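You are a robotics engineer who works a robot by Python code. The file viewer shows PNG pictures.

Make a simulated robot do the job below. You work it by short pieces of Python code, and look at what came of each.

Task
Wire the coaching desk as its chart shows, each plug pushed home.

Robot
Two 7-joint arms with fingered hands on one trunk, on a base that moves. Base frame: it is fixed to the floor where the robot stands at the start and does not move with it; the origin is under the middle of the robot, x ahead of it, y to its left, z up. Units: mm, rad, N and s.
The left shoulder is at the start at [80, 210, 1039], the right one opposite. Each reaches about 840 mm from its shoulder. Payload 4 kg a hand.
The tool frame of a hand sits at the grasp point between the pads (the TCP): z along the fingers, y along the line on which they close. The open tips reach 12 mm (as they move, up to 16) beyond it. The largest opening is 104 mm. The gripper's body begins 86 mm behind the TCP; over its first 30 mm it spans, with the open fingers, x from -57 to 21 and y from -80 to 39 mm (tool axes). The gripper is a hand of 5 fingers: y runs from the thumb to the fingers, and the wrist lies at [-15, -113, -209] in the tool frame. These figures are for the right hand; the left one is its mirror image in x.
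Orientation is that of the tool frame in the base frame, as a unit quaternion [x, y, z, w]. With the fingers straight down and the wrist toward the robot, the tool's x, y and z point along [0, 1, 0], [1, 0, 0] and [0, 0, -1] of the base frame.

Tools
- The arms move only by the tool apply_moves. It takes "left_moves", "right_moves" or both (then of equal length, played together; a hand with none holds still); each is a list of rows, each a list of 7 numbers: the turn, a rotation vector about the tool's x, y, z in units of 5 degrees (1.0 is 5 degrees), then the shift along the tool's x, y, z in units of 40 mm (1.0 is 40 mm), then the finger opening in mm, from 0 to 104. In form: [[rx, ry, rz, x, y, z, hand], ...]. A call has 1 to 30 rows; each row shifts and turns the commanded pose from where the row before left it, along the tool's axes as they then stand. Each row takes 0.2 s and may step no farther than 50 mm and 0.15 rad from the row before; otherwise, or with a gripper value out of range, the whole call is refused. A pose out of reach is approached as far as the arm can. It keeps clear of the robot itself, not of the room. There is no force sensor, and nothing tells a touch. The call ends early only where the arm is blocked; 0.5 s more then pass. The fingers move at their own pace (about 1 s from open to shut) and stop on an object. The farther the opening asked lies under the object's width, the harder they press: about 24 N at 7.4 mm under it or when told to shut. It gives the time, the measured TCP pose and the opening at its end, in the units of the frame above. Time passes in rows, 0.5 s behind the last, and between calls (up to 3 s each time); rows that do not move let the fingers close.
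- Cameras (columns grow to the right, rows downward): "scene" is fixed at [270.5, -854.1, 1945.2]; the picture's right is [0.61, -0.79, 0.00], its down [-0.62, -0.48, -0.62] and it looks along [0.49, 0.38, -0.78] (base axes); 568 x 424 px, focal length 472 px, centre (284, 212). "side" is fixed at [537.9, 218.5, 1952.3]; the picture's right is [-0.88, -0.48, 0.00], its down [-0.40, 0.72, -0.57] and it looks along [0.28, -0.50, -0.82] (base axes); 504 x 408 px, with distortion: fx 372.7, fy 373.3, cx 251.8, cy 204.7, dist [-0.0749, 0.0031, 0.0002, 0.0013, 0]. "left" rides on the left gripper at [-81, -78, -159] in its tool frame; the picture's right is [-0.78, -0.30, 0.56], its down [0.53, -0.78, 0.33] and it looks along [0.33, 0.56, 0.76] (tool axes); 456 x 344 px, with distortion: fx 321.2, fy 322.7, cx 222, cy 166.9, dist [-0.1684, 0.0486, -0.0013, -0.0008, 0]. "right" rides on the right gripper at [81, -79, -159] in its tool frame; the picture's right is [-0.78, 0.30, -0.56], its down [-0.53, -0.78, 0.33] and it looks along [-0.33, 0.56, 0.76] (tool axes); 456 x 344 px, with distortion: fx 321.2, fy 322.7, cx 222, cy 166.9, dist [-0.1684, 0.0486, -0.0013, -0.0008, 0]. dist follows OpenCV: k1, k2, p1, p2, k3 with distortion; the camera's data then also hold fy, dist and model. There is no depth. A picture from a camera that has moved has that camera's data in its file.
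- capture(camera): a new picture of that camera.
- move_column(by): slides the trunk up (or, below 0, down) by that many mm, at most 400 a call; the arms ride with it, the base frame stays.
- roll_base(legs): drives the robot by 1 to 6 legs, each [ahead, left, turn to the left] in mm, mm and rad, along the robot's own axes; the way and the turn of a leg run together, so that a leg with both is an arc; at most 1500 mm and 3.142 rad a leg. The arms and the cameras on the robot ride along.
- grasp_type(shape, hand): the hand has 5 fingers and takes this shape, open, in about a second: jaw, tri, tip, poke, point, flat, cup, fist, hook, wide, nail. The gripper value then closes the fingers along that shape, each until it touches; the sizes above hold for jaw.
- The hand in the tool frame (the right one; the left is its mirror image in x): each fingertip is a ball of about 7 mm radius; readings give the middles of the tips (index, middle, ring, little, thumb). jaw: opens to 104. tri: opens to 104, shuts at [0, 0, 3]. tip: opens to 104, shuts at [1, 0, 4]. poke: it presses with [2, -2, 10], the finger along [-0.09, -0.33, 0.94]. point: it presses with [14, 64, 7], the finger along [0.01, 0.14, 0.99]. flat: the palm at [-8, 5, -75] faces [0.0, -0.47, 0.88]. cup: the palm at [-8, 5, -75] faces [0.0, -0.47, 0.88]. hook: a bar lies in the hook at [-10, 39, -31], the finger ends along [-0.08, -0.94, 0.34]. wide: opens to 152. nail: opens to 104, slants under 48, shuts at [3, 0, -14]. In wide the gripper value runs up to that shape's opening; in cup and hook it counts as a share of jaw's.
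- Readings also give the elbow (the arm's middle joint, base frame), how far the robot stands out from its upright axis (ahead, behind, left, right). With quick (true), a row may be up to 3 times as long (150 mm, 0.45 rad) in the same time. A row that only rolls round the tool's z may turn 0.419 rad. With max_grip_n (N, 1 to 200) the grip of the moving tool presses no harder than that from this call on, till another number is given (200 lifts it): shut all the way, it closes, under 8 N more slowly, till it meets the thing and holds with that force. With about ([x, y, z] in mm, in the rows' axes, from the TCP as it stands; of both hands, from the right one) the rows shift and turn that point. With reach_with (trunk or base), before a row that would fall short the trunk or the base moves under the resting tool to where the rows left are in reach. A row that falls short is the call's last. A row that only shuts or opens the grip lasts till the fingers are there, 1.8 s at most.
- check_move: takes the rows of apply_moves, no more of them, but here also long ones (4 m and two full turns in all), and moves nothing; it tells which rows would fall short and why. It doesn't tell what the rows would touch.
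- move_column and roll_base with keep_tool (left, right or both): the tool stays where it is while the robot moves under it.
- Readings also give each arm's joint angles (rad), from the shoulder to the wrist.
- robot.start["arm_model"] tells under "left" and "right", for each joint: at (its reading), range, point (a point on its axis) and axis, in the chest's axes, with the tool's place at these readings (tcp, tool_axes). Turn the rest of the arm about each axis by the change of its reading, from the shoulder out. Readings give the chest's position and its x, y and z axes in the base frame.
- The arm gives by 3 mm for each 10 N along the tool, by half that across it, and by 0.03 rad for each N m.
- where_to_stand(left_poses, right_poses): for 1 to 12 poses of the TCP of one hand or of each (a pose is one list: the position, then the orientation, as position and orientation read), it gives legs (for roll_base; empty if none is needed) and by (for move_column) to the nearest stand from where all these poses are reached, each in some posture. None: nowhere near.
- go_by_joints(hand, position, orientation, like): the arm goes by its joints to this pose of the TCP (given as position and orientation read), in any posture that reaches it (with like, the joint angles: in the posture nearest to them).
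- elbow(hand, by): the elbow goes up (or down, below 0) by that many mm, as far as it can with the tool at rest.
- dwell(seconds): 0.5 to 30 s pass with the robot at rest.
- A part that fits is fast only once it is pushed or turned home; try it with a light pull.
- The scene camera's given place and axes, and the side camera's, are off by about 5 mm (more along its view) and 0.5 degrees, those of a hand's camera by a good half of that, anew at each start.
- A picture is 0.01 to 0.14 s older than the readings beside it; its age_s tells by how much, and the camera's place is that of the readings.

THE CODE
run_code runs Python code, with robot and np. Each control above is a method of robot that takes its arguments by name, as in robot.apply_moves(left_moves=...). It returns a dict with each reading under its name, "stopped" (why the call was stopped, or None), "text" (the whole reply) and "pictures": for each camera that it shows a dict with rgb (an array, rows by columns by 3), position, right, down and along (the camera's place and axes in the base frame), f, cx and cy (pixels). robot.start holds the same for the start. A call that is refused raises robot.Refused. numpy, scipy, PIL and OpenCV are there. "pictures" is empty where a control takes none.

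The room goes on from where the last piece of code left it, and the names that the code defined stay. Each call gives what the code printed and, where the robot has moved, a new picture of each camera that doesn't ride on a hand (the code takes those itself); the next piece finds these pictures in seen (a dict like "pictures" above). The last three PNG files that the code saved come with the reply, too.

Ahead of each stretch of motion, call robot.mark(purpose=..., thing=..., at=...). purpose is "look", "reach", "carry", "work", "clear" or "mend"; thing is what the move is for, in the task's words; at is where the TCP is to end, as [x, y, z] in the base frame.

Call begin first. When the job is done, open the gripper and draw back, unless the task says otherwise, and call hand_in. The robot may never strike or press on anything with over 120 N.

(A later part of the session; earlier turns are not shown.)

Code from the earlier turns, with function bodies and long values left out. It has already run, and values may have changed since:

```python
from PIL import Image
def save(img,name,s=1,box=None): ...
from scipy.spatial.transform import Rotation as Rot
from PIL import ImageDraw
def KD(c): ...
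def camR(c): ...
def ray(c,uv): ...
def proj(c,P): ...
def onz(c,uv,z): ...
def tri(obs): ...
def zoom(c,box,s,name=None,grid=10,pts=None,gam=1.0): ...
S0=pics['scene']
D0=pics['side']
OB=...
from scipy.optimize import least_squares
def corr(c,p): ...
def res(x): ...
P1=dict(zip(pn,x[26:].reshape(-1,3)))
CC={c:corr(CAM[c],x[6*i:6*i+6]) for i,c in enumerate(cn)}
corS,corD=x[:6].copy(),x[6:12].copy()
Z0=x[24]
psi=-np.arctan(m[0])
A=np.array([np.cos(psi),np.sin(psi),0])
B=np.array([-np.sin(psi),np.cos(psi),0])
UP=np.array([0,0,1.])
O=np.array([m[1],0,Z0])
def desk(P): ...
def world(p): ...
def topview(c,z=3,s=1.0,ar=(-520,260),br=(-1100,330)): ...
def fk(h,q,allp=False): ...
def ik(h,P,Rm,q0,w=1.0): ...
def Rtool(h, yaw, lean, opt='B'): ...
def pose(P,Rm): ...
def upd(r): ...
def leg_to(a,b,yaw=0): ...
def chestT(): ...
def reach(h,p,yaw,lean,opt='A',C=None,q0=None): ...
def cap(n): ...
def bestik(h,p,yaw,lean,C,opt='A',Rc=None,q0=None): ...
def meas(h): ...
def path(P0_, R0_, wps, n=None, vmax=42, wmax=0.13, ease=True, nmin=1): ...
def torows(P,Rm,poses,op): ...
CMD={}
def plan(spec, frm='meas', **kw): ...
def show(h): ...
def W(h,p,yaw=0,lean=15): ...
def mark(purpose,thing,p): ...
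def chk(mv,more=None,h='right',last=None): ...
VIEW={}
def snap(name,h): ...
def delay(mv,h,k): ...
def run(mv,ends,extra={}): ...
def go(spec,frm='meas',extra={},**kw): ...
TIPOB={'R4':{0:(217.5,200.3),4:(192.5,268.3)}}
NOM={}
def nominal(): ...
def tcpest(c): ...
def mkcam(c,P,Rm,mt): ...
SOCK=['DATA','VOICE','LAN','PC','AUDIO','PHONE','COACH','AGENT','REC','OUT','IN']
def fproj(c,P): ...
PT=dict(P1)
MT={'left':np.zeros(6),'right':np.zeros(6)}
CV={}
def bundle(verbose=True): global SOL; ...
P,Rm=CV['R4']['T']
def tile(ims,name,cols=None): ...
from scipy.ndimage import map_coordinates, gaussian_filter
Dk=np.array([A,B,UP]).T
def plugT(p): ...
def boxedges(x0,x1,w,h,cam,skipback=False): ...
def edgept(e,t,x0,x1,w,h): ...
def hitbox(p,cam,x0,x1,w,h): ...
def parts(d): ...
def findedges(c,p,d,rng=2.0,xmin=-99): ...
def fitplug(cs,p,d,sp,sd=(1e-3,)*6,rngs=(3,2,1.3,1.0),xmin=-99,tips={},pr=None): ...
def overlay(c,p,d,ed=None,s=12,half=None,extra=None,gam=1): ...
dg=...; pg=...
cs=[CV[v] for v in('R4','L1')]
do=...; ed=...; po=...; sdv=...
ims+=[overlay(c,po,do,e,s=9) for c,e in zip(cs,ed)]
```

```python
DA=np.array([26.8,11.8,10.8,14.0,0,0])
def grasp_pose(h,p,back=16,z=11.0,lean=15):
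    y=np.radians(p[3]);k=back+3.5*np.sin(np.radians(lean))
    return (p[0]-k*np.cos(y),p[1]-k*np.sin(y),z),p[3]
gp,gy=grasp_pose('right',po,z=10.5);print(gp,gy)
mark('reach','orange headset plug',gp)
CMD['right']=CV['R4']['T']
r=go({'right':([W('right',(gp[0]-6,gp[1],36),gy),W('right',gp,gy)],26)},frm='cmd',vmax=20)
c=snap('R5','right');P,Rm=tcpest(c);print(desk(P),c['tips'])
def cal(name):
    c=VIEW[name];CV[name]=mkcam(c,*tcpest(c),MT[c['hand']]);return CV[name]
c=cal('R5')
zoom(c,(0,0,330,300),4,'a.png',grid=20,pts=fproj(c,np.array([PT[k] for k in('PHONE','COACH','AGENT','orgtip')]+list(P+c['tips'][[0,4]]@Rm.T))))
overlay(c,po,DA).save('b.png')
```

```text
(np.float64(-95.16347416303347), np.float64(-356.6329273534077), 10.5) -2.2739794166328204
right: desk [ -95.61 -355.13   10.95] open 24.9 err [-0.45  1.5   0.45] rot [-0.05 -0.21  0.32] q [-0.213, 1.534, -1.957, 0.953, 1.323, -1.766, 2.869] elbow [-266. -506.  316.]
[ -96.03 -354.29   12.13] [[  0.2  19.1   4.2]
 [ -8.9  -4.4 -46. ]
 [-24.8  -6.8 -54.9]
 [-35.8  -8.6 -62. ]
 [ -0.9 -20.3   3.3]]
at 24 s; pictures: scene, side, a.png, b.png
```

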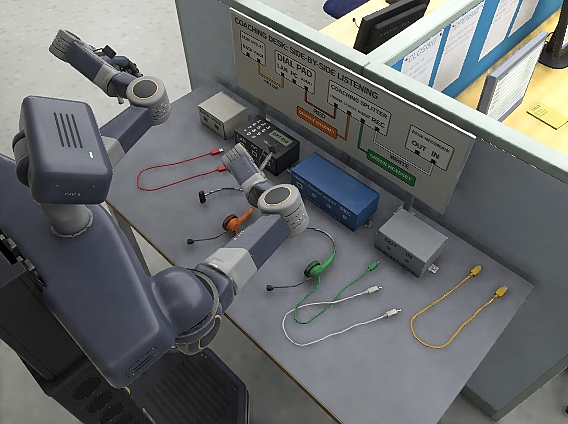

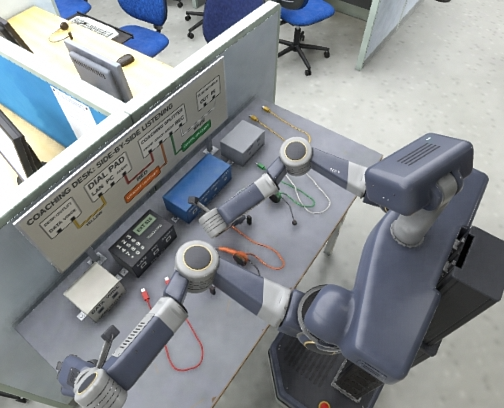

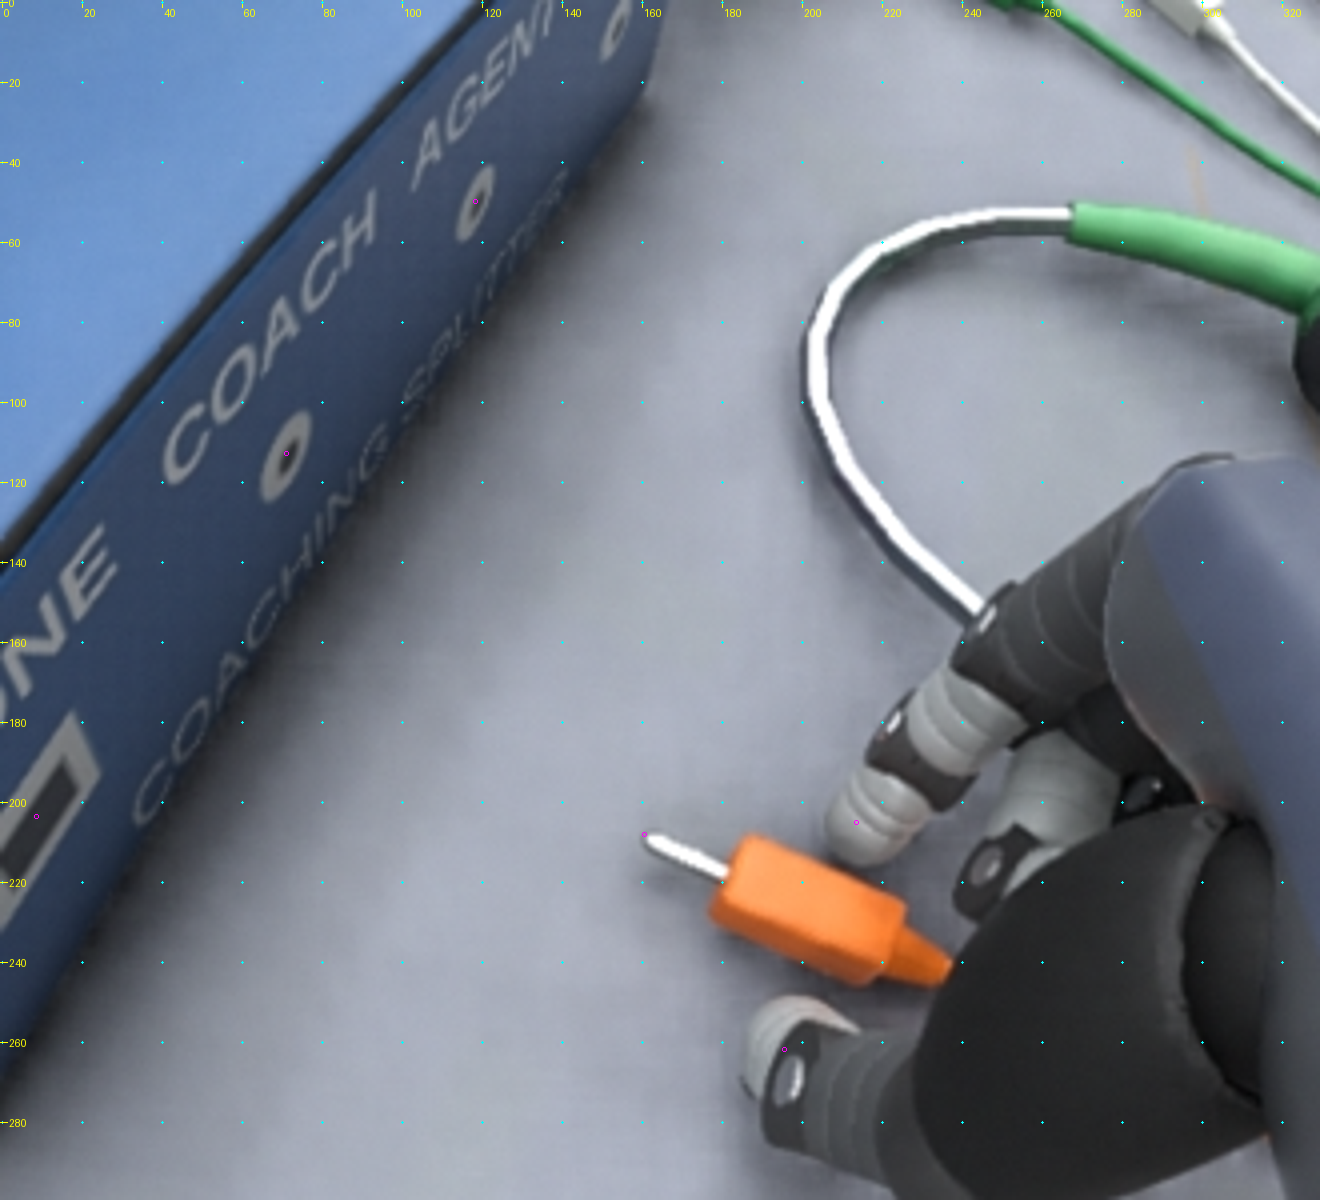

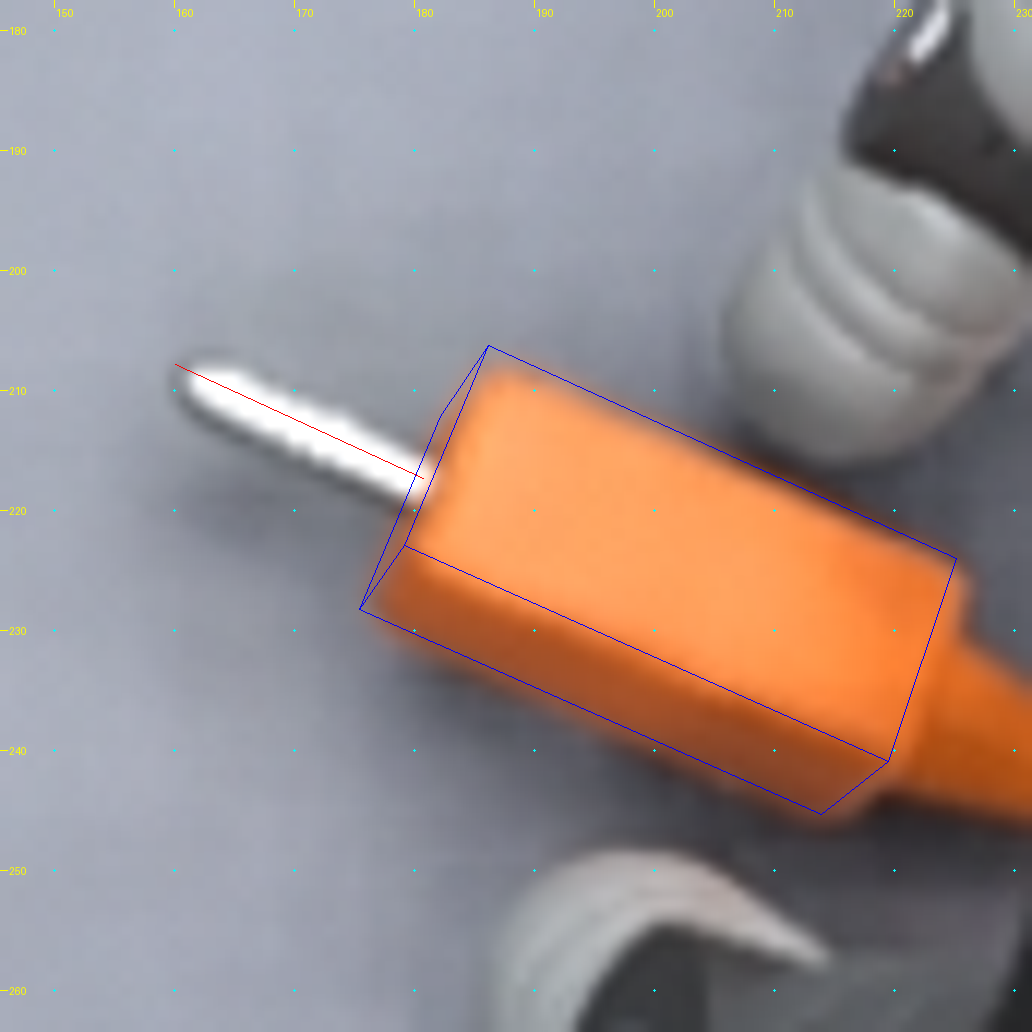

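```python
def findsock(c,k,rad=None,plane=None,show_=False):
    p=desk(PT[k]);rad=rad or ((8.5,8.5) if k in('COACH','AGENT','REC','OUT','IN') else (14,11))
    g=c['rgb'].astype(float).mean(2)
    u,v=np.meshgrid(np.arange(-rad[0],rad[0]+.1,.5),np.arange(-rad[1],rad[1]+.1,.5));u=u.ravel();v=v.ravel()
    def samp(db,dz):
        uv=fproj(c,O+np.c_[np.full_like(u,p[0]),p[1]+db+u,p[2]+dz+v]@Dk.T)
        if uv.min()<0 or uv[:,0].max()>455 or uv[:,1].max()>343: return None
        return map_coordinates(g,[uv[:,1],uv[:,0]],order=1)
    def cost(x):
        s=samp(*x)
        if s is None: return 9
        M=np.c_[np.ones_like(u),u,v];s=s-M@np.linalg.lstsq(M,s,rcond=None)[0];return 1-np.dot(s,s[::-1])/np.dot(s,s)
    from scipy.optimize import minimize
    best=min(((cost((a,b)),a,b) for a in np.arange(-3,3.1,1) for b in np.arange(-4,4.1,1)))
    if best[0]>=9: return None
    s=minimize(cost,best[1:],method='Nelder-Mead',options=dict(xatol=.01,fatol=1e-5,initial_simplex=np.array(best[1:])+[[0,0],[.5,0],[0,.5]]))
    return fproj(c,world(p+[0,s.x[0],s.x[1]]))[0],s.x,s.fun
OB['R5']=dict(orgtip=(160.3,208.9));TIPOB['R5']={0:(215.3,206.3)}
OB['R5'].update(COACH=(71,113.5),AGENT=(118.3,50.5));OB['R4'].pop('sBFR')
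for v in OB:
    if v in VIEW:
        for k in list(OB[v]):
            if k in SOCK:
                f=findsock(CV[v],k)
                if f is not None:
                    print(v,k,f[0]-OB[v][k],round(f[2],2),end=' | ')
                    if f[2]<.2 and np.abs(f[0]-OB[v][k]).max()<.7: OB[v][k]=tuple(f[0])
print();bundle(False)
po,do,sdv,ed=fitplug([CV['R4'],CV['L1'],CV['R5']],po,DA,[3,3,3,5,2,1],[.5,.5,.5,2,1e-3,1e-3],tips={0:(110.6,221),1:(329.8,239),2:(160.3,208.9)})
print(po,do,sdv,desk(CV['R5']['T'][0]))
```

```text
L0 DATA [ 0.12 -0.06] 0.0 | L0 VOICE [0.07 0.2 ] 0.01 | L0 LAN [0.13 0.35] 0.01 | R0 OUT [0.31 0.13] 0.01 | R0 IN [0.14 0.06] 0.01 | R1 REC [0.02 0.03] 0.03 | R1 OUT [-0.01  0.1 ] 0.01 | R1 IN [0.28 0.07] 0.01 | R2 AGENT [ 2.96 -2.22] 0.56 | R2 REC [-0.02 -0.02] 0.02 | R2 OUT [0.13 0.02] 0.01 | R2 IN [ 0.16 -0.04] 0.01 | R3 AGENT [ 0.19 -0.  ] 0.03 | R3 REC [ 0.16 -0.1 ] 0.03 | R3 OUT [0.09 0.  ] 0.01 | R3 IN [0.08 0.03] 0.01 | R4 COACH [0.29 0.18] 0.07 | R4 AGENT [ 0.18 -0.02] 0.07 | R4 REC [ 0.42 -0.05] 0.14 | L1 PHONE [-0.    0.25] 0.06 | L1 COACH [-0.13 -0.01] 0.11 | L1 AGENT [-0.07  0.16] 0.14 | L1 REC [0.13 0.15] 0.08 | L2 LAN [-0.03  0.31] 0.08 | L2 PC [0.08 0.29] 0.04 | L2 AUDIO [0.23 0.2 ] 0.04 | L2 PHONE [0.32 0.33] 0.05 | L2 COACH [0.18 0.12] 0.11 | L3 LAN [-0.02  0.59] 0.09 | L3 PC [0.08 0.06] 0.04 | L3 AUDIO [0.11 0.12] 0.03 | L3 VOICE [-0.29  0.46] 0.03 | L3 DATA [1.03 0.07] 0.04 | L4 DATA [-0.02 -0.17] 0.02 | L4 VOICE [-0.04  0.12] 0.02 | R5 COACH [0.36 0.28] 0.09 | R5 AGENT [0.35 0.04] 0.08 | 
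rms 0.4312088612891006 z0,h,zs,a0 [853.83  75.84 891.61   1.01] [1.64 0.85 1.43 0.8 ] psi -6.354549458641385
mounts [[ 2.13  1.08  4.36 -0.12  0.03 -0.16]
 [-1.66  1.94 -5.32 -0.39 -0.17  0.22]] [[1.27 1.11 1.72 0.12 0.12 0.09]
 [0.74 0.73 1.23 0.1  0.11 0.08]]
AGENT [   1.24 -431.23   41.17]
AUDIO [   1.1  -180.61   41.17]
COACH [   1.19 -373.15   41.17]
DATA [  0.98 116.53  41.19]
IN [   1.36 -701.31   41.17]
LAN [  1.   -64.81  41.15]
OUT [   1.37 -643.18   41.17]
PC [   1.08 -122.64   41.17]
PHONE [   1.16 -315.33   41.16]
REC [   1.25 -489.3    41.16]
VOICE [ 0.99 58.41 41.16]
grntip [ -27.21 -641.2     7.67]
orgtip [ -64.14 -357.98    6.14]
wh1tip [ -88.55 -693.63    7.24]
wh2tip [-108.86 -767.23    6.96]
[ -78.05 -357.39    6.27   -3.21   -2.84   -1.17] [27.53 11.94 10.66 14.    0.    0.  ] [0.05 0.08 0.21 0.21 0.48 0.54 0.08 0.07 0.3  0.11 0.   0.  ] [ -95.97 -354.43   12.23]
at 24 s; pictures: none, as the robot has not moved
```

```python
mark('reach','orange headset plug',(gp[0],gp[1]-2,gp[2]))
P,Rm=CMD['right'];P2=P-2.0*B
rows=torows(P,Rm,[(P2,Rm),(P2,Rm)],[20,0])
r=run({'right_moves':rows},{'right':(P2,Rm)})
c=snap('R6','right');c=cal('R6');print(desk(c['T'][0]),c['tips'])
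p6,_,sdv,ed=fitplug([c],po,do,[3,3,.2,5,1,1]);print(p6,sdv[:6])
tile([overlay(c,p6,do,ed[0],s=10),zoom(c,(0,0,330,300),3,grid=20)],'a.png')
```

```text
right: desk [ -95.08 -355.38   11.25] open 15.6 err [0.08 3.26 0.75] rot [-0.05 -0.21  0.32] q [-0.208, 1.532, -1.958, 0.96, 1.321, -1.763, 2.871] elbow [-262. -505.  314.]
[ -95.21 -355.77   10.64] [[  0.5   8.4   2.1]
 [ -9.   -4.2 -53.8]
 [-24.4  -7.1 -62.2]
 [-36.1  -8.  -67.5]
 [  1.3 -12.1   0.4]]
[ -77.23 -355.51    6.36   -3.36   -3.7    -1.18] [0.05 0.09 0.19 0.34 0.52 0.43]
at 25 s; pictures: scene, side, a.png
```

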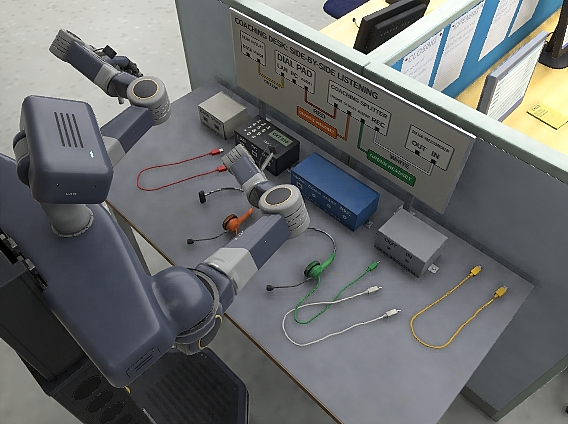

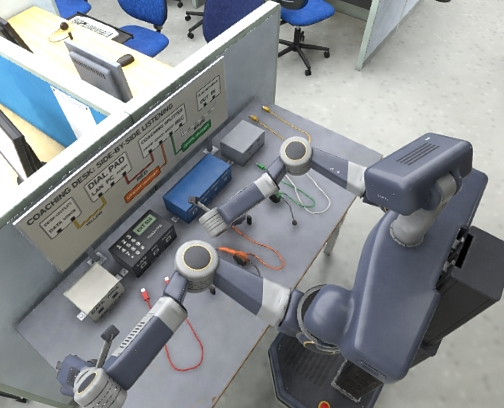

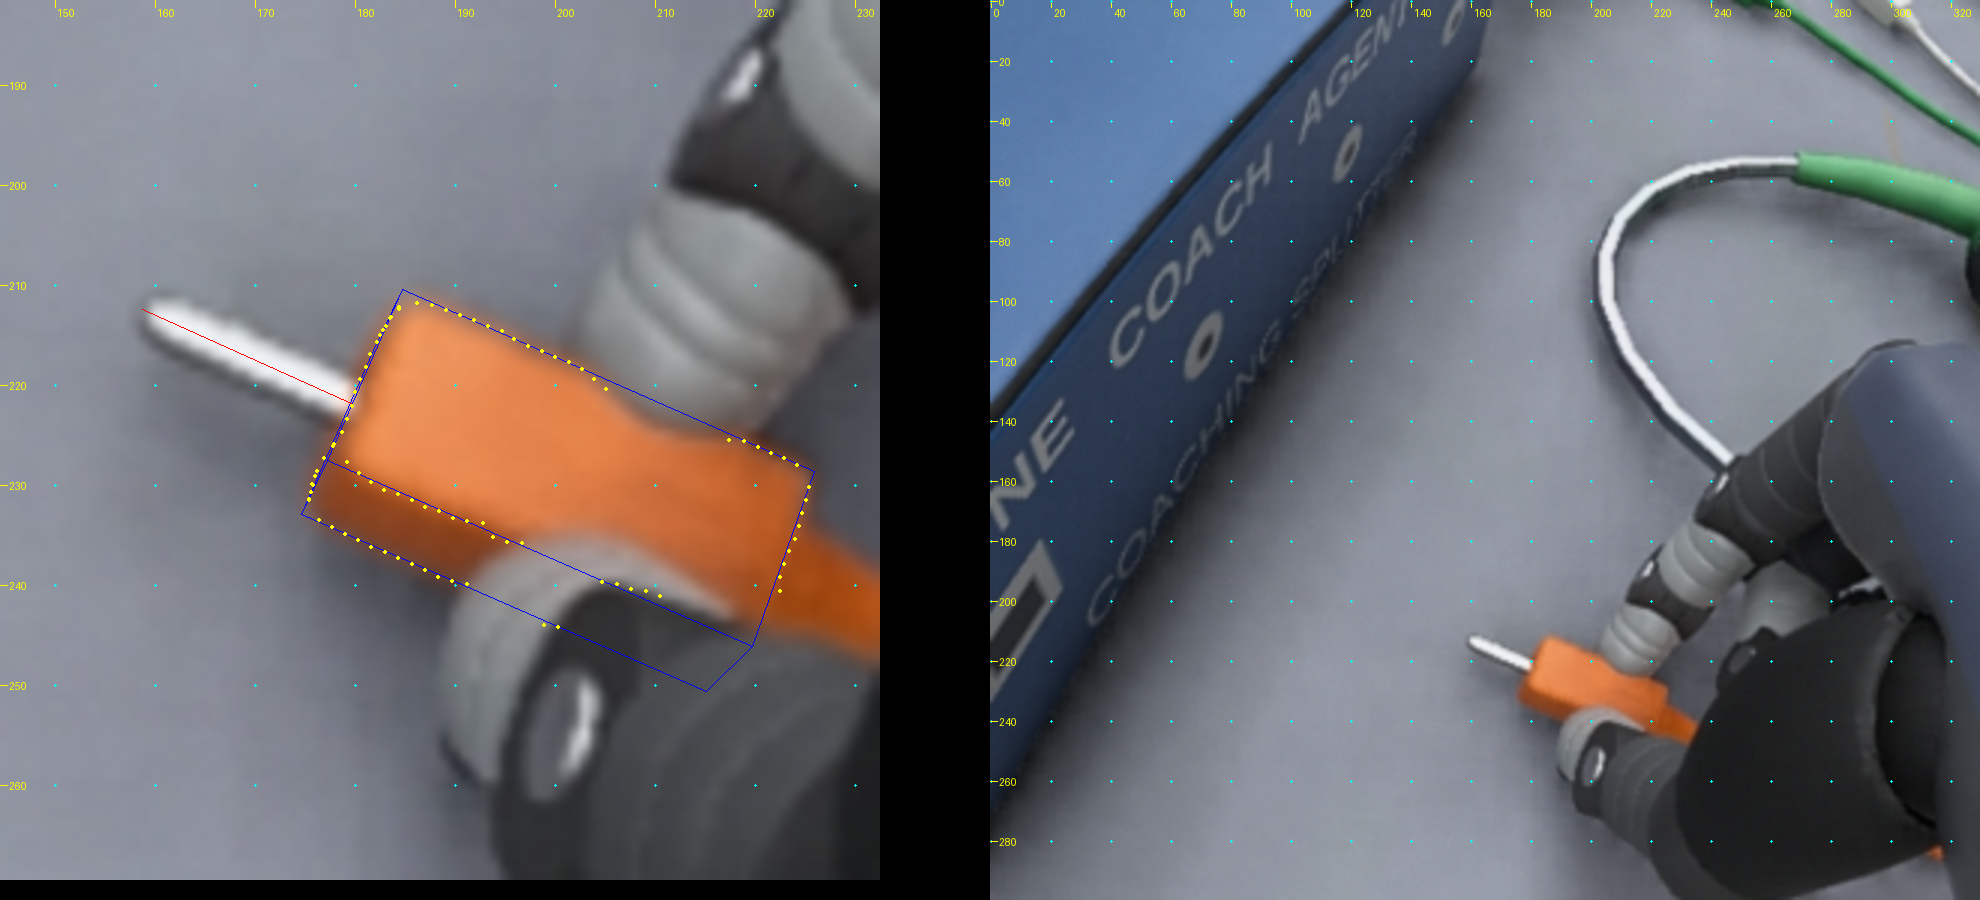

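```python
SP={k:desk(PT[k]) for k in SOCK}
def inhand(c,p):
    P,Rm=c['T'];Q,S=plugT(p);return Rm.T@(Q-P),Rm.T@S
def fromhand(T,g):
    P,Rm=T;Q=P+Rm@g[0];S=Dk.T@Rm@g[1];e=Rot.from_matrix(S).as_euler('ZYX',degrees=True);return np.r_[desk(Q),e[0],-e[1],e[2]]
def handfor(p,g):
    Q,S=plugT(p);Rm=S@g[1].T;return Q-Rm@g[0],Rm
p6f,_,sdv,ed=fitplug([CV['R6']],[-77.2,-355.5,6.6,-3,0,0],do,[3,3,.05,5,.05,.05]);print(p6f)
G=inhand(CV['R6'],p6f);print(G[0])
tgt=handfor([-42,SP['COACH'][1],SP['COACH'][2],0,0,0],G);print(desk(tgt[0]))
mark('carry','orange headset plug',desk(tgt[0]))
P,Rm=CV['R6']['T']
ps=[(P+UP*8,Rm),(P+UP*16+A*1,Rm)]+path(P+UP*16+A,Rm,[tgt],n=3,ease=False)
r=run({'right_moves':torows(P,Rm,ps,0)},{'right':tgt})
c=snap('R7','right');c=cal('R7');print(desk(c['T'][0]),c['tips'])
pp=fromhand(c['T'],G);print(pp)
tile([overlay(c,pp,do,s=10),zoom(c,(0,0,330,300),3,grid=20,pts=fproj(c,np.array([PT[k] for k in('PHONE','COACH','AGENT')])))],'a.png')
```

```text
[ -77.3  -355.34    6.6    -1.52   -0.01   -0.01]
[16.2  -1.05  8.58]
[ -59.89 -374.05   45.2 ]
right: desk [ -59.77 -376.88   41.95] open 14.2 err [ 0.12 -2.83 -3.25] rot [ 0.04  0.22 -0.3 ] q [-0.161, 1.587, -1.93, 0.908, 1.297, -1.766, 2.726] elbow [-263. -519.  328.]
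[ -59.79 -375.83   42.32] [[  1.   10.8   1.8]
 [ -8.   -1.9 -60.6]
 [-25.4  -3.9 -65.7]
 [-37.   -4.7 -71.3]
 [ -1.6 -12.8   1.9]]
[ -41.91 -375.02   38.23   -0.3    -0.18    0.02]
at 27 s; pictures: scene, side, a.png
```

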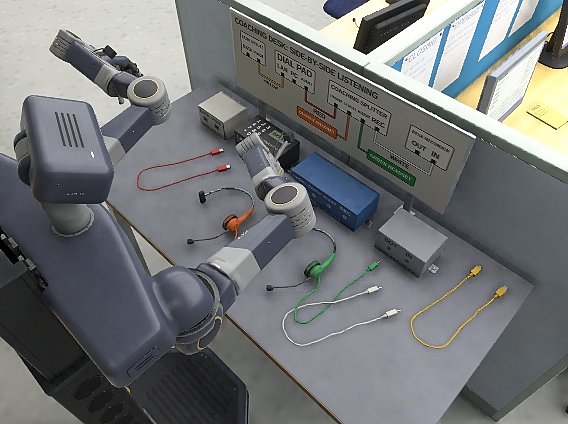

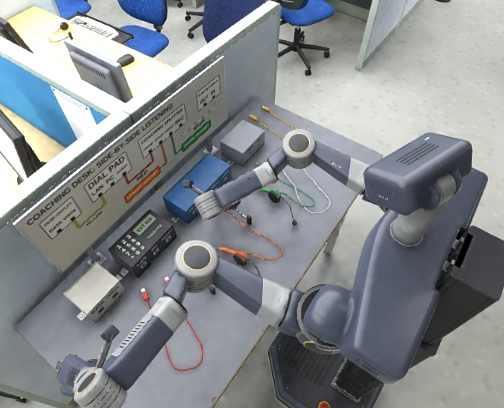

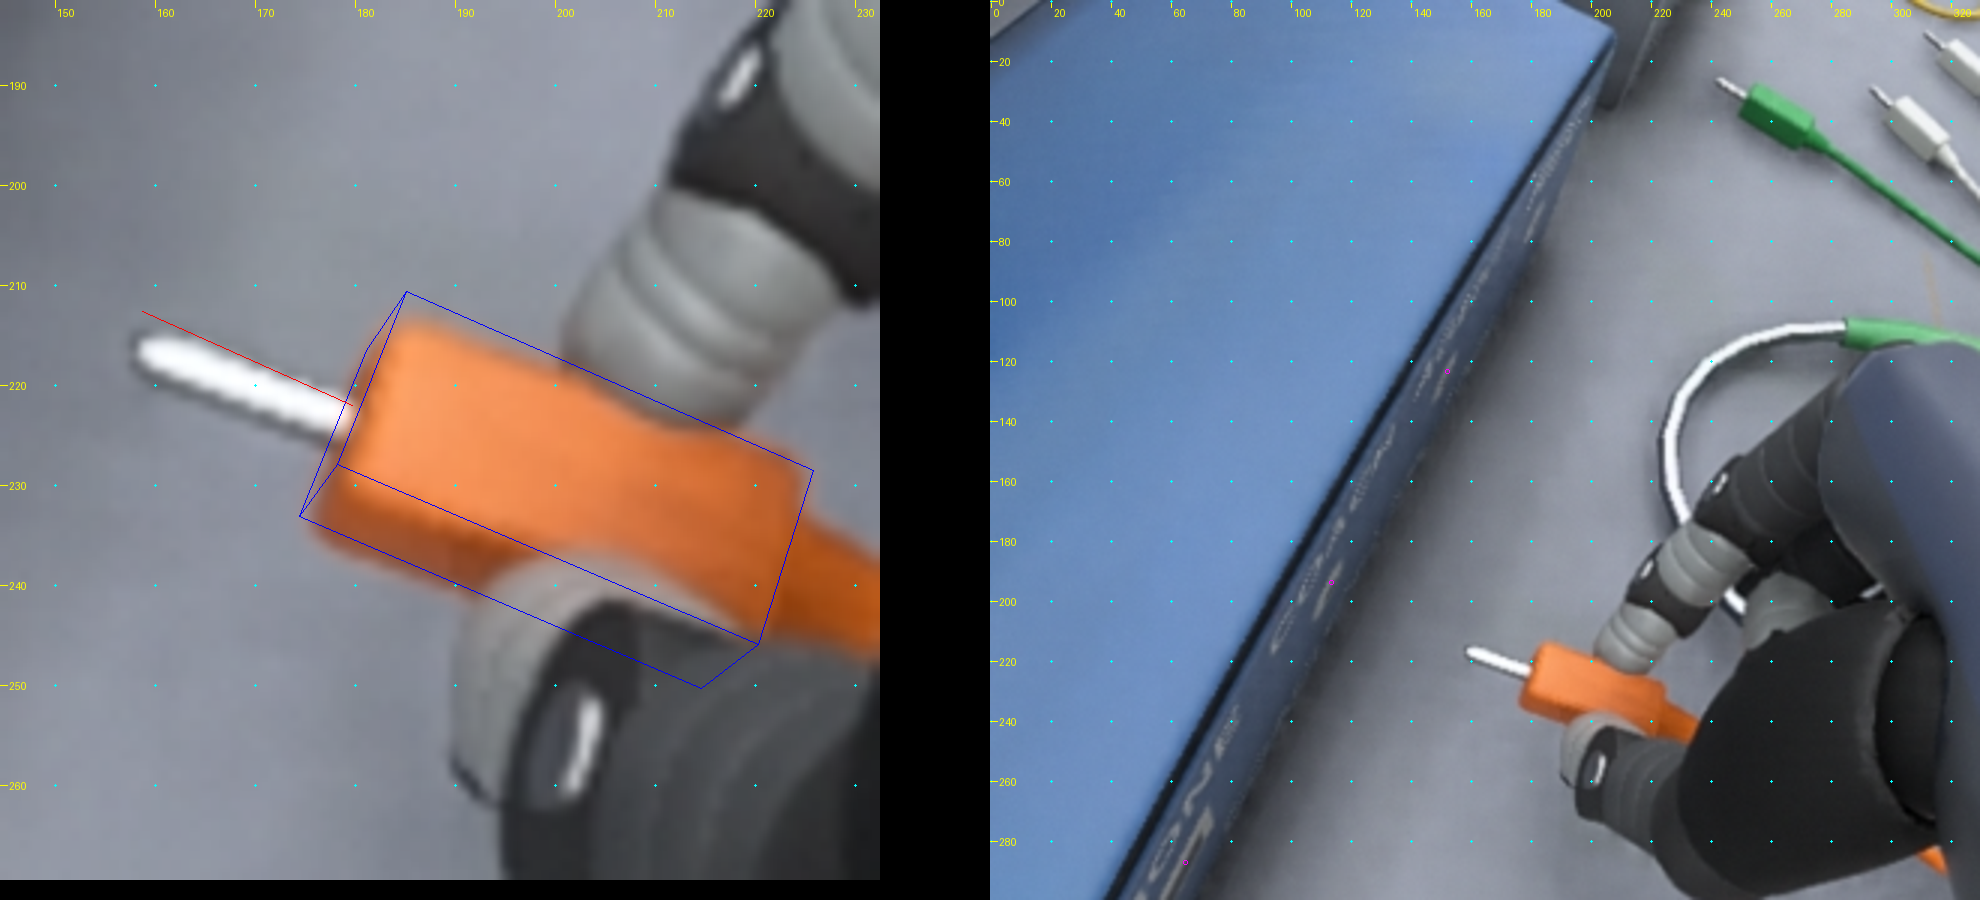

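```python
from scipy.ndimage import spline_filter
def prep(c):
    if 'sp' not in c: c['sp']=[spline_filter(gaussian_filter(c['rgb'][...,k].astype(float),.4)) for k in range(3)]
    return c['sp']
def profile(c,uv,tg,n,s):
    xy=uv+s[:,None,None]*n+np.array([-.7,0,.7])[None,:,None]*tg
    return np.stack([map_coordinates(ch,[xy[...,1],xy[...,0]],prefilter=False,mode='nearest').mean(1) for ch in prep(c)],1)
def fingermask(c,uv,m=1.5):
    P,Rm=c['T'];t=c['tips']
    for i,dv,rad in((0,np.array([2,12,-14.]),6.8),(4,np.array([0,-14,-16.]),8.0)):
        for k in np.linspace(0,2,7):
            Q=P+Rm@(t[i]+k*dv);u=fproj(c,Q)[0]
            if np.linalg.norm(u-uv)<(rad+k*1.5)*c['f']/np.linalg.norm(Q-c['position'])+m: return True
    return False
def samples(c,p,d):
    P,Rm=plugT(p);cam=Rm.T@(c['position']-P);pp=parts(d);out=[]
    for k,bx in enumerate(pp):
        for e in boxedges(*bx,cam,k==1):
            u=fproj(c,P+np.array([edgept(e,t,*bx) for t in(0,1)])@Rm.T);ln=np.linalg.norm(u[1]-u[0])
            if ln<4: continue
            for t in np.linspace(1.8/ln,1-1.8/ln,max(2,int(ln/1.3))):
                q=edgept(e,t,*bx);dq=np.eye(3)[e[0]]
                if any(hitbox(q,cam,*b2) for j,b2 in enumerate(pp) if j!=k): continue
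                if q[0]<-d[0]+.01 and hitbox(q,cam,-d[0]-10,-d[0],9,9): continue
                if d[5]==0 and k==0 and hitbox(q,cam,0,d[3],5,5): continue
                if fingermask(c,fproj(c,P+Rm@q)[0]): continue
                out.append((q,dq,2.2))
    if d[5]==0:
        out+=[(np.array([x,0,0.]),np.eye(3)[0],4.5) for x in np.arange(3,d[3]-1.5,1.)]+[(np.array([d[3]-.3,0,0.]),np.eye(3)[1],3)]*3
    return out
def track(c0,p0,c1,p1,d,sp=(3,3,1,10,10,2),pivot=-16,verbose=True):
    S=samples(c0,p0,d);x=np.array(p1,float);x0=x.copy()
    def geo(c,p,q,dq):
        P,Rm=plugT(p);u=fproj(c,P+np.array([q,q+dq])@Rm.T);tg=u[1]-u[0];tg/=np.linalg.norm(tg);return u[0],tg,np.array([-tg[1],tg[0]])
    piv=lambda p:desk(plugT(p)[0]+plugT(p)[1][:,0]*pivot)
    T0=[np.diff(profile(c0,*geo(c0,p0,q,dq),np.arange(-hw,hw+.01,.1)),axis=0) for q,dq,hw in S]
    for rng in (5,2.5,1.2,1.0):
        M=[]
        for (q,dq,hw),t0 in zip(S,T0):
            u,tg,n=geo(c1,x,q,dq)
            if fingermask(c1,u): continue
            pr=np.diff(profile(c1,u,tg,n,np.arange(-hw-rng,hw+rng+.01,.1)),axis=0);m=len(t0)
            wn=np.hanning(m+2)[1:-1,None]**.5;tt=t0*wn
            sc=np.array([np.sum(pr[j:j+m]*wn*tt)/np.sqrt(np.sum((pr[j:j+m]*wn)**2)*np.sum(tt**2)+1e-9) for j in range(len(pr)-m+1)]);j=np.argmax(sc)
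            if 0<j<len(sc)-1 and sc[j]>.75:
                dj=.5*(sc[j-1]-sc[j+1])/(sc[j-1]-2*sc[j]+sc[j+1]);M.append((q,dq,0,u+((j+dj)*.1-rng)*n,n))
        def f(x):
            P,Rm=plugT(x);r=((fproj(c1,P+np.array([m[0] for m in M])@Rm.T)-np.array([m[3] for m in M]))*np.array([m[4] for m in M])).sum(1)/(.25 if rng<2 else .6)
            r=np.sign(r)*np.sqrt(2*np.log1p(r*r/2)+1e-12)
            return np.r_[r,(piv(x)-piv(x0))/sp[:3],(x[3:]-x0[3:])/sp[3:]]
        s=least_squares(f,x);x=s.x
    cov=np.linalg.inv(s.jac.T@s.jac)
    if verbose: print('track',x,'sd',np.sqrt(np.diag(cov)),'n',len(M),'of',len(S),'rms',round(float(np.sqrt(np.mean(s.fun**2))),2),'pivot shift',piv(x)-piv(x0))
    return x,M
p7,M=track(CV['R6'],p6f,CV['R7'],pp,do)
p5,_,sdv,ed=fitplug([CV['R5']],[-78,-357.4,6.6,-2,0,0],do,[3,3,.05,5,.05,.05]);print(p5)
track(CV['R5'],p5,CV['R6'],p6f,do);track(CV['R5'],p5,CV['R7'],pp,do);track(CV['R5'],p5,CV['R4'],p5,do)
tile([overlay(CV['R6'],p6f,do,s=10),overlay(CV['R7'],p7,do,M,s=10)],'a.png')
f=findsock(CV['R7'],'COACH');print(f,findsock(CV['R7'],'AGENT'),findsock(CV['R6'],'COACH'),findsock(CV['R6'],'AGENT'))
zoom(CV['R7'],(70,150,180,240),10,'b.png',pts=[fproj(CV['R7'],PT['COACH'])[0],f[0]])
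```

```text
track [ -42.45 -374.48   35.84    1.98   -0.5     3.16] sd [0.06 0.17 0.39 0.32 0.48 0.59] n 76 of 100 rms 0.79 pivot shift [-0.53 -0.09 -2.31]
[ -77.99 -357.21    6.6    -1.99   -0.01   -0.01]
track [ -77.04 -354.88    7.51   -1.59   -0.3     1.78] sd [0.05 0.14 0.34 0.22 0.42 0.38] n 94 of 160 rms 0.67 pivot shift [0.26 0.48 0.99]
track [ -42.26 -374.14   36.7     2.47   -1.5     3.67] sd [0.07 0.18 0.4  0.31 0.52 0.64] n 79 of 160 rms 0.94 pivot shift [-0.33  0.11 -1.16]
track [ -77.21 -357.18    6.73    0.99    9.89   -1.72] sd [0.04 0.18 0.55 0.28 0.73 0.38] n 129 of 160 rms 0.89 pivot shift [ 1.01 -0.8  -2.62]
(array([111.98, 195.89]), array([ 1.63, -0.05]), np.float64(0.1764523787621166)) (array([151.01, 125.25]), array([ 1.16, -1.03]), np.float64(0.14142859485190828)) (array([ 71.06, 114.92]), array([ 0.2 , -0.31]), np.float64(0.09524929114048108)) (array([118.98,  50.75]), array([-0.08, -0.38]), np.float64(0.07984640656210085))
at 27 s; pictures: a.png, b.png
```

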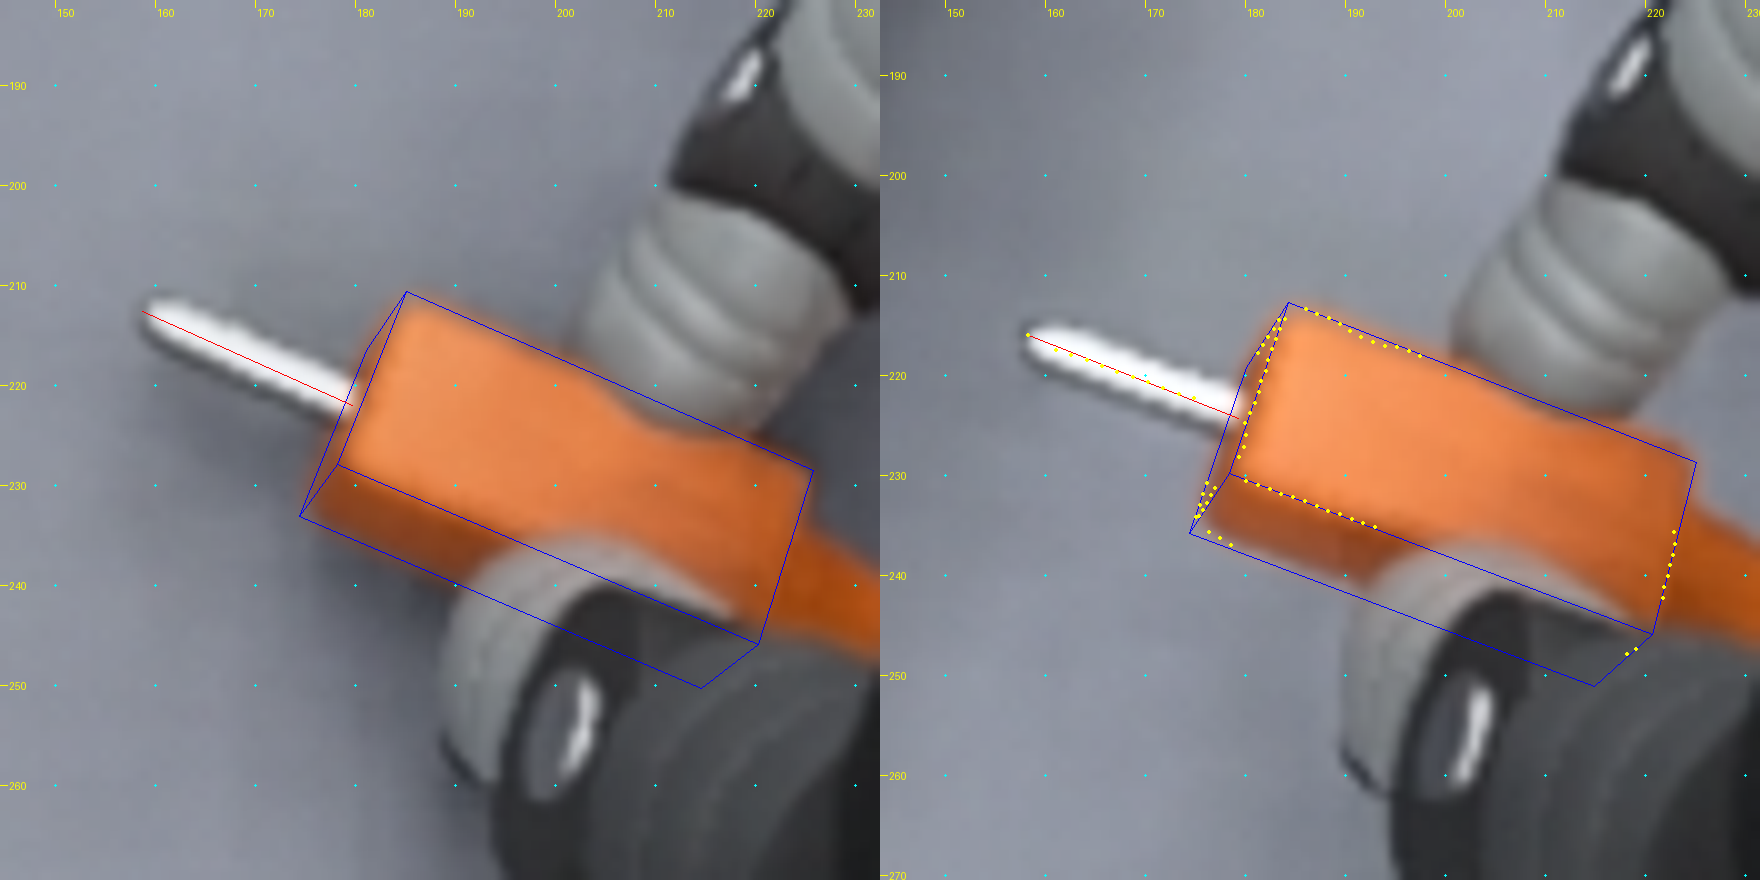

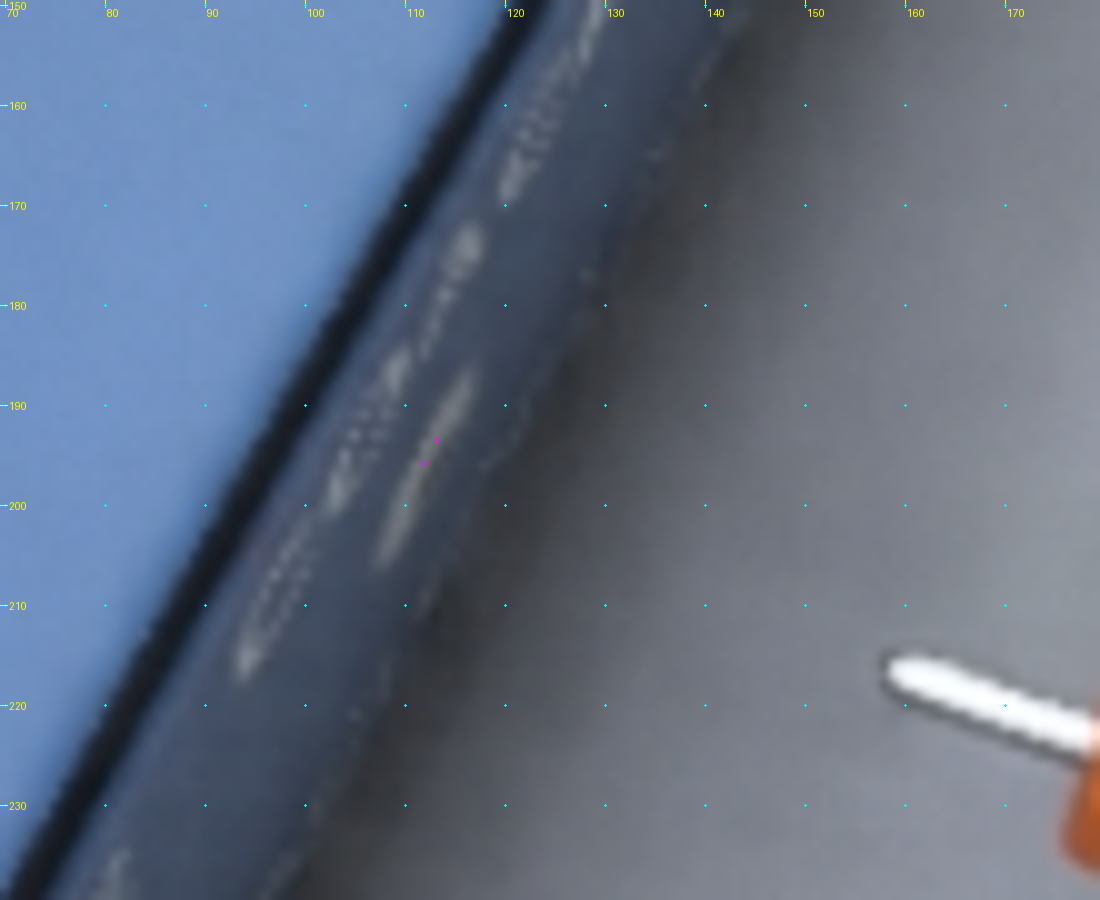

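```python
import inspect
def tcpest(c):
    t,r=NOM[c['hand']];P,Rm=c['tcp'];R2_=camR(c)@r.T
    Ra=Rot.from_matrix([Rm,R2_]).mean(weights=[.85,.15]).as_matrix()
    return .92*P+.08*(c['position']-Ra@t),Ra
OB['R6']={k:tuple(findsock(CV['R6'],k)[0]) for k in('COACH','AGENT')}
OB['R7']={k:tuple(findsock(CV['R7'],k)[0]) for k in('COACH','AGENT')}
zoom(CV['R7'],(225,0,330,60),12,'a.png',pts=fproj(CV['R7'],np.array([PT[k] for k in('grntip','wh1tip','wh2tip')])))
bundle()
```

```text
rms 0.44583168507010257 z0,h,zs,a0 [853.7   75.88 891.52   1.37] [1.61 0.85 1.4  0.77] psi -6.380669074076422
mounts [[ 2.33  1.13  4.65 -0.16  0.03 -0.16]
 [-1.63  1.97 -5.48 -0.36 -0.17  0.2 ]] [[1.28 1.11 1.72 0.12 0.12 0.09]
 [0.71 0.72 1.23 0.1  0.1  0.08]]
L0 [-0.02  0.1   0.03  0.02 -0.    0.05] rms 0.25 oTFR [ 0.53 -0.43]
R0 [ 0.01  0.06 -0.04  0.01  0.02  0.03] rms 0.33 rTFR [-0.03 -1.01]
R1 [ 0.27 -0.05  0.24  0.   -0.11 -0.  ] rms 0.18 wh2tip [ 0.45 -0.28]
R2 [-0.46 -0.4  -0.19 -0.01  0.05 -0.1 ] rms 0.17 grntip [0.05 0.4 ]
R3 [ 0.04  0.72 -0.15  0.05  0.01  0.06] rms 0.15 grntip [-0.15 -0.36]
R4 [ 0.02  0.36 -0.05 -0.01  0.01  0.  ] rms 0.14 grntip [0.21 0.28]
L1 [ 0.23 -0.03  0.05 -0.   -0.06 -0.01] rms 0.19 sTBL [-0.12  0.53]
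L2 [ 0.15 -0.14 -0.19 -0.01 -0.   -0.02] rms 0.16 dTFR [ 0.01 -0.44]
L3 [-0.34 -0.    0.05 -0.05  0.03  0.01] rms 0.21 dTFR [-0.08  0.49]
L4 [-0.02  0.08 -0.12  0.03  0.02 -0.01] rms 0.23 oTBR [0.1  0.47]
R5 [ 0.09  0.09  0.17 -0.01 -0.   -0.  ] rms 0.1 COACH [-0.15  0.05]
R6 [-0.11 -0.17 -0.14  0.03  0.   -0.01] rms 0.16 AGENT [-0.1   0.21]
R7 [ 0.09 -0.59  0.37 -0.01 -0.01 -0.01] rms 0.1 AGENT [-0.02 -0.19]
AGENT [   1.39 -431.05   41.08]
AUDIO [   1.37 -180.41   41.08]
COACH [   1.37 -373.03   41.07]
DATA [  1.4  116.73  41.1 ]
IN [   1.41 -701.2    41.08]
LAN [  1.33 -64.61  41.06]
OUT [   1.43 -643.07   41.08]
PC [   1.38 -122.44   41.08]
PHONE [   1.37 -315.18   41.07]
REC [   1.39 -489.13   41.06]
VOICE [ 1.38 58.62 41.07]
dTFL [  3.38 -28.62  79.18]
dTFR [   3.52 -216.6    79.12]
grntip [ -27.04 -641.16    7.35]
oTFL [  2.91 151.1   79.1 ]
oTFR [ 2.89 22.69 79.14]
orgtip [ -63.81 -358.04    6.08]
rTFL [   3.81 -598.04   79.06]
rTFR [   3.78 -745.79   79.14]
sTFL [   3.2  -278.58   79.13]
sTFR [   4.2  -525.91   79.18]
wh1tip [ -88.4  -693.66    6.9 ]
wh2tip [-108.7  -767.27    6.59]
at 27 s; pictures: a.png
```

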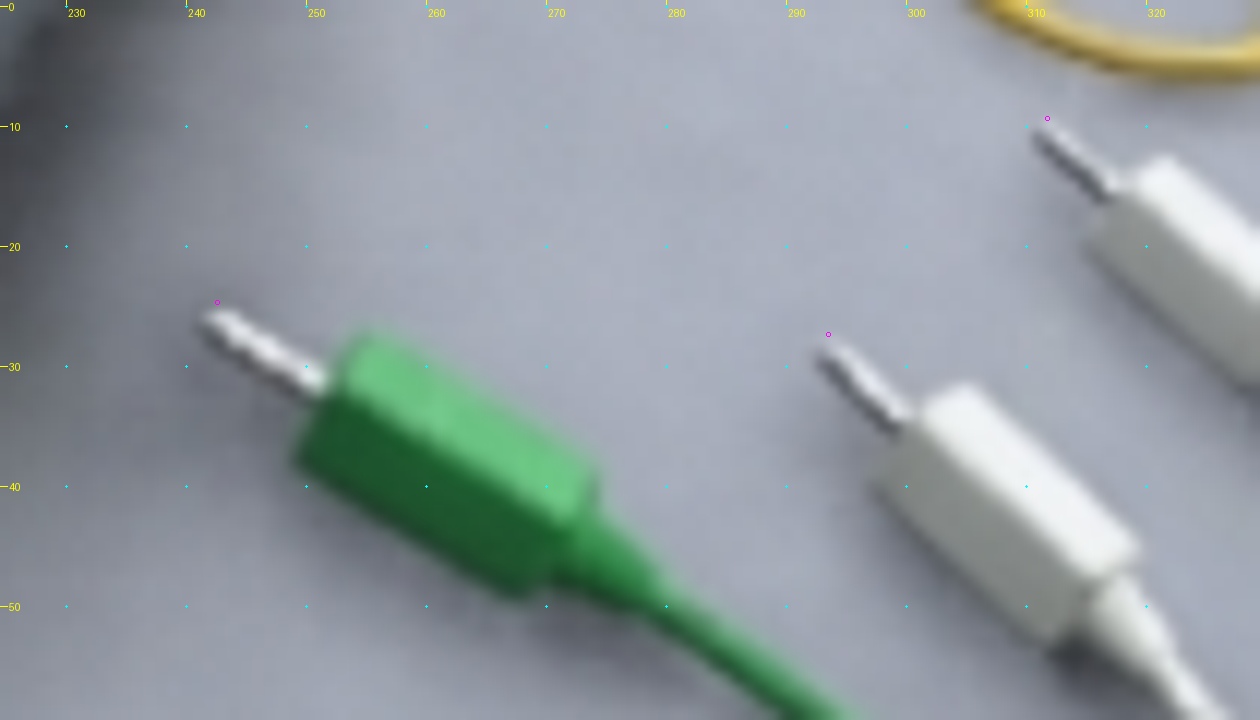

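```python
OB['R7'].update(grntip=(241.4,25.7),wh1tip=(292.6,28.4),wh2tip=(310.9,10.2))
bundle(False);SP={k:desk(PT[k]) for k in SOCK}
ZP=6.9
p6f,_,sdv,ed=fitplug([CV['R6']],[-77.2,-355.5,ZP,-2,0,0],do,[3,3,.05,5,.05,.05])
G=inhand(CV['R6'],p6f)
p7,M=track(CV['R6'],p6f,CV['R7'],fromhand(CV['R7']['T'],G),do,sp=(3,3,.1,10,3,1))
G=inhand(CV['R7'],p7)
def tipof(p,d): P,Rm=plugT(p);return desk(P+Rm[:,0]*d[3])
print(p6f,p7,tipof(p7,do),SP['COACH'],desk(CV['R7']['T'][0]))
def steer(h,T,g,ptgt,n=2,op=0,extra={}):
    tgt=handfor(ptgt,g);ps=path(*T,[tgt],n=n,ease=False)
    run({h+'_moves':torows(*T,ps,op)},{h:tgt},extra)
    p=fromhand(meas(h),g);print('  plug by reading',p);return p
s=SP['COACH'];mark('carry','orange headset plug',desk(handfor([s[0]-26,s[1],s[2],0,0,0],G)[0]))
p=steer('right',CV['R7']['T'],G,[s[0]-27,s[1],s[2],0,0,0])
c=snap('R8','right');c=cal('R8')
p8,M=track(CV['R7'],p7,c,fromhand(c['T'],G),do,sp=(3,3,.1,10,3,1));print(tipof(p8,do),s)
tile([overlay(c,p8,do,M,s=10),zoom(c,(0,0,330,300),3,grid=20,pts=fproj(c,np.array([PT[k] for k in('PHONE','COACH','AGENT','grntip','wh1tip')])))],'a.png')
```

```text
rms 0.44620807899765524 z0,h,zs,a0 [853.77  75.88 891.59   1.35] [1.6  0.85 1.39 0.77] psi -6.37466711006911
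mounts [[ 2.35  1.12  4.58 -0.16  0.03 -0.16]
 [-1.58  1.9  -5.5  -0.37 -0.17  0.2 ]] [[1.28 1.11 1.71 0.12 0.12 0.09]
 [0.71 0.71 1.23 0.1  0.1  0.08]]
AGENT [   1.41 -431.02   41.16]
AUDIO [   1.37 -180.37   41.15]
COACH [   1.39 -373.     41.14]
DATA [  1.36 116.76  41.17]
IN [   1.46 -701.19   41.15]
LAN [  1.31 -64.57  41.13]
OUT [   1.48 -643.06   41.15]
PC [   1.37 -122.4    41.15]
PHONE [   1.38 -315.15   41.14]
REC [   1.42 -489.09   41.13]
VOICE [ 1.35 58.66 41.14]
grntip [ -26.67 -641.4     7.01]
orgtip [ -63.78 -358.01    6.15]
wh1tip [ -88.18 -693.84    6.59]
wh2tip [-108.48 -767.47    6.34]
track [ -42.11 -375.08   38.08    2.16   -0.77    2.5 ] sd [0.04 0.09 0.16 0.35 0.47 0.56] n 74 of 99 rms 0.98 pivot shift [-0.3   0.68 -0.08]
[ -77.29 -355.23    6.9    -1.47   -0.01   -0.01] [ -42.11 -375.08   38.08    2.16   -0.77    2.5 ] [ -28.12 -374.55   37.89] [   1.39 -373.     41.14] [ -59.66 -377.2    42.49]
right: desk [ -43.31 -372.93   46.25] open 14.2 err [-0.02  1.35  0.87] rot [ 0.16 -0.23  0.36] q [-0.246, 1.574, -1.974, 0.744, 1.306, -1.772, 2.676] elbow [-263. -492.  322.]
  plug by reading [ -25.63 -371.53   42.09    0.36    0.23    0.16]
track [ -25.65 -371.48   42.09    0.35    0.12    0.12] sd [0.04 0.07 0.15 0.21 0.39 0.31] n 108 of 108 rms 0.48 pivot shift [0.03 0.02 0.05]
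[ -11.65 -371.39   42.12] [   1.39 -373.     41.14]
at 28 s; pictures: scene, side, a.png
```

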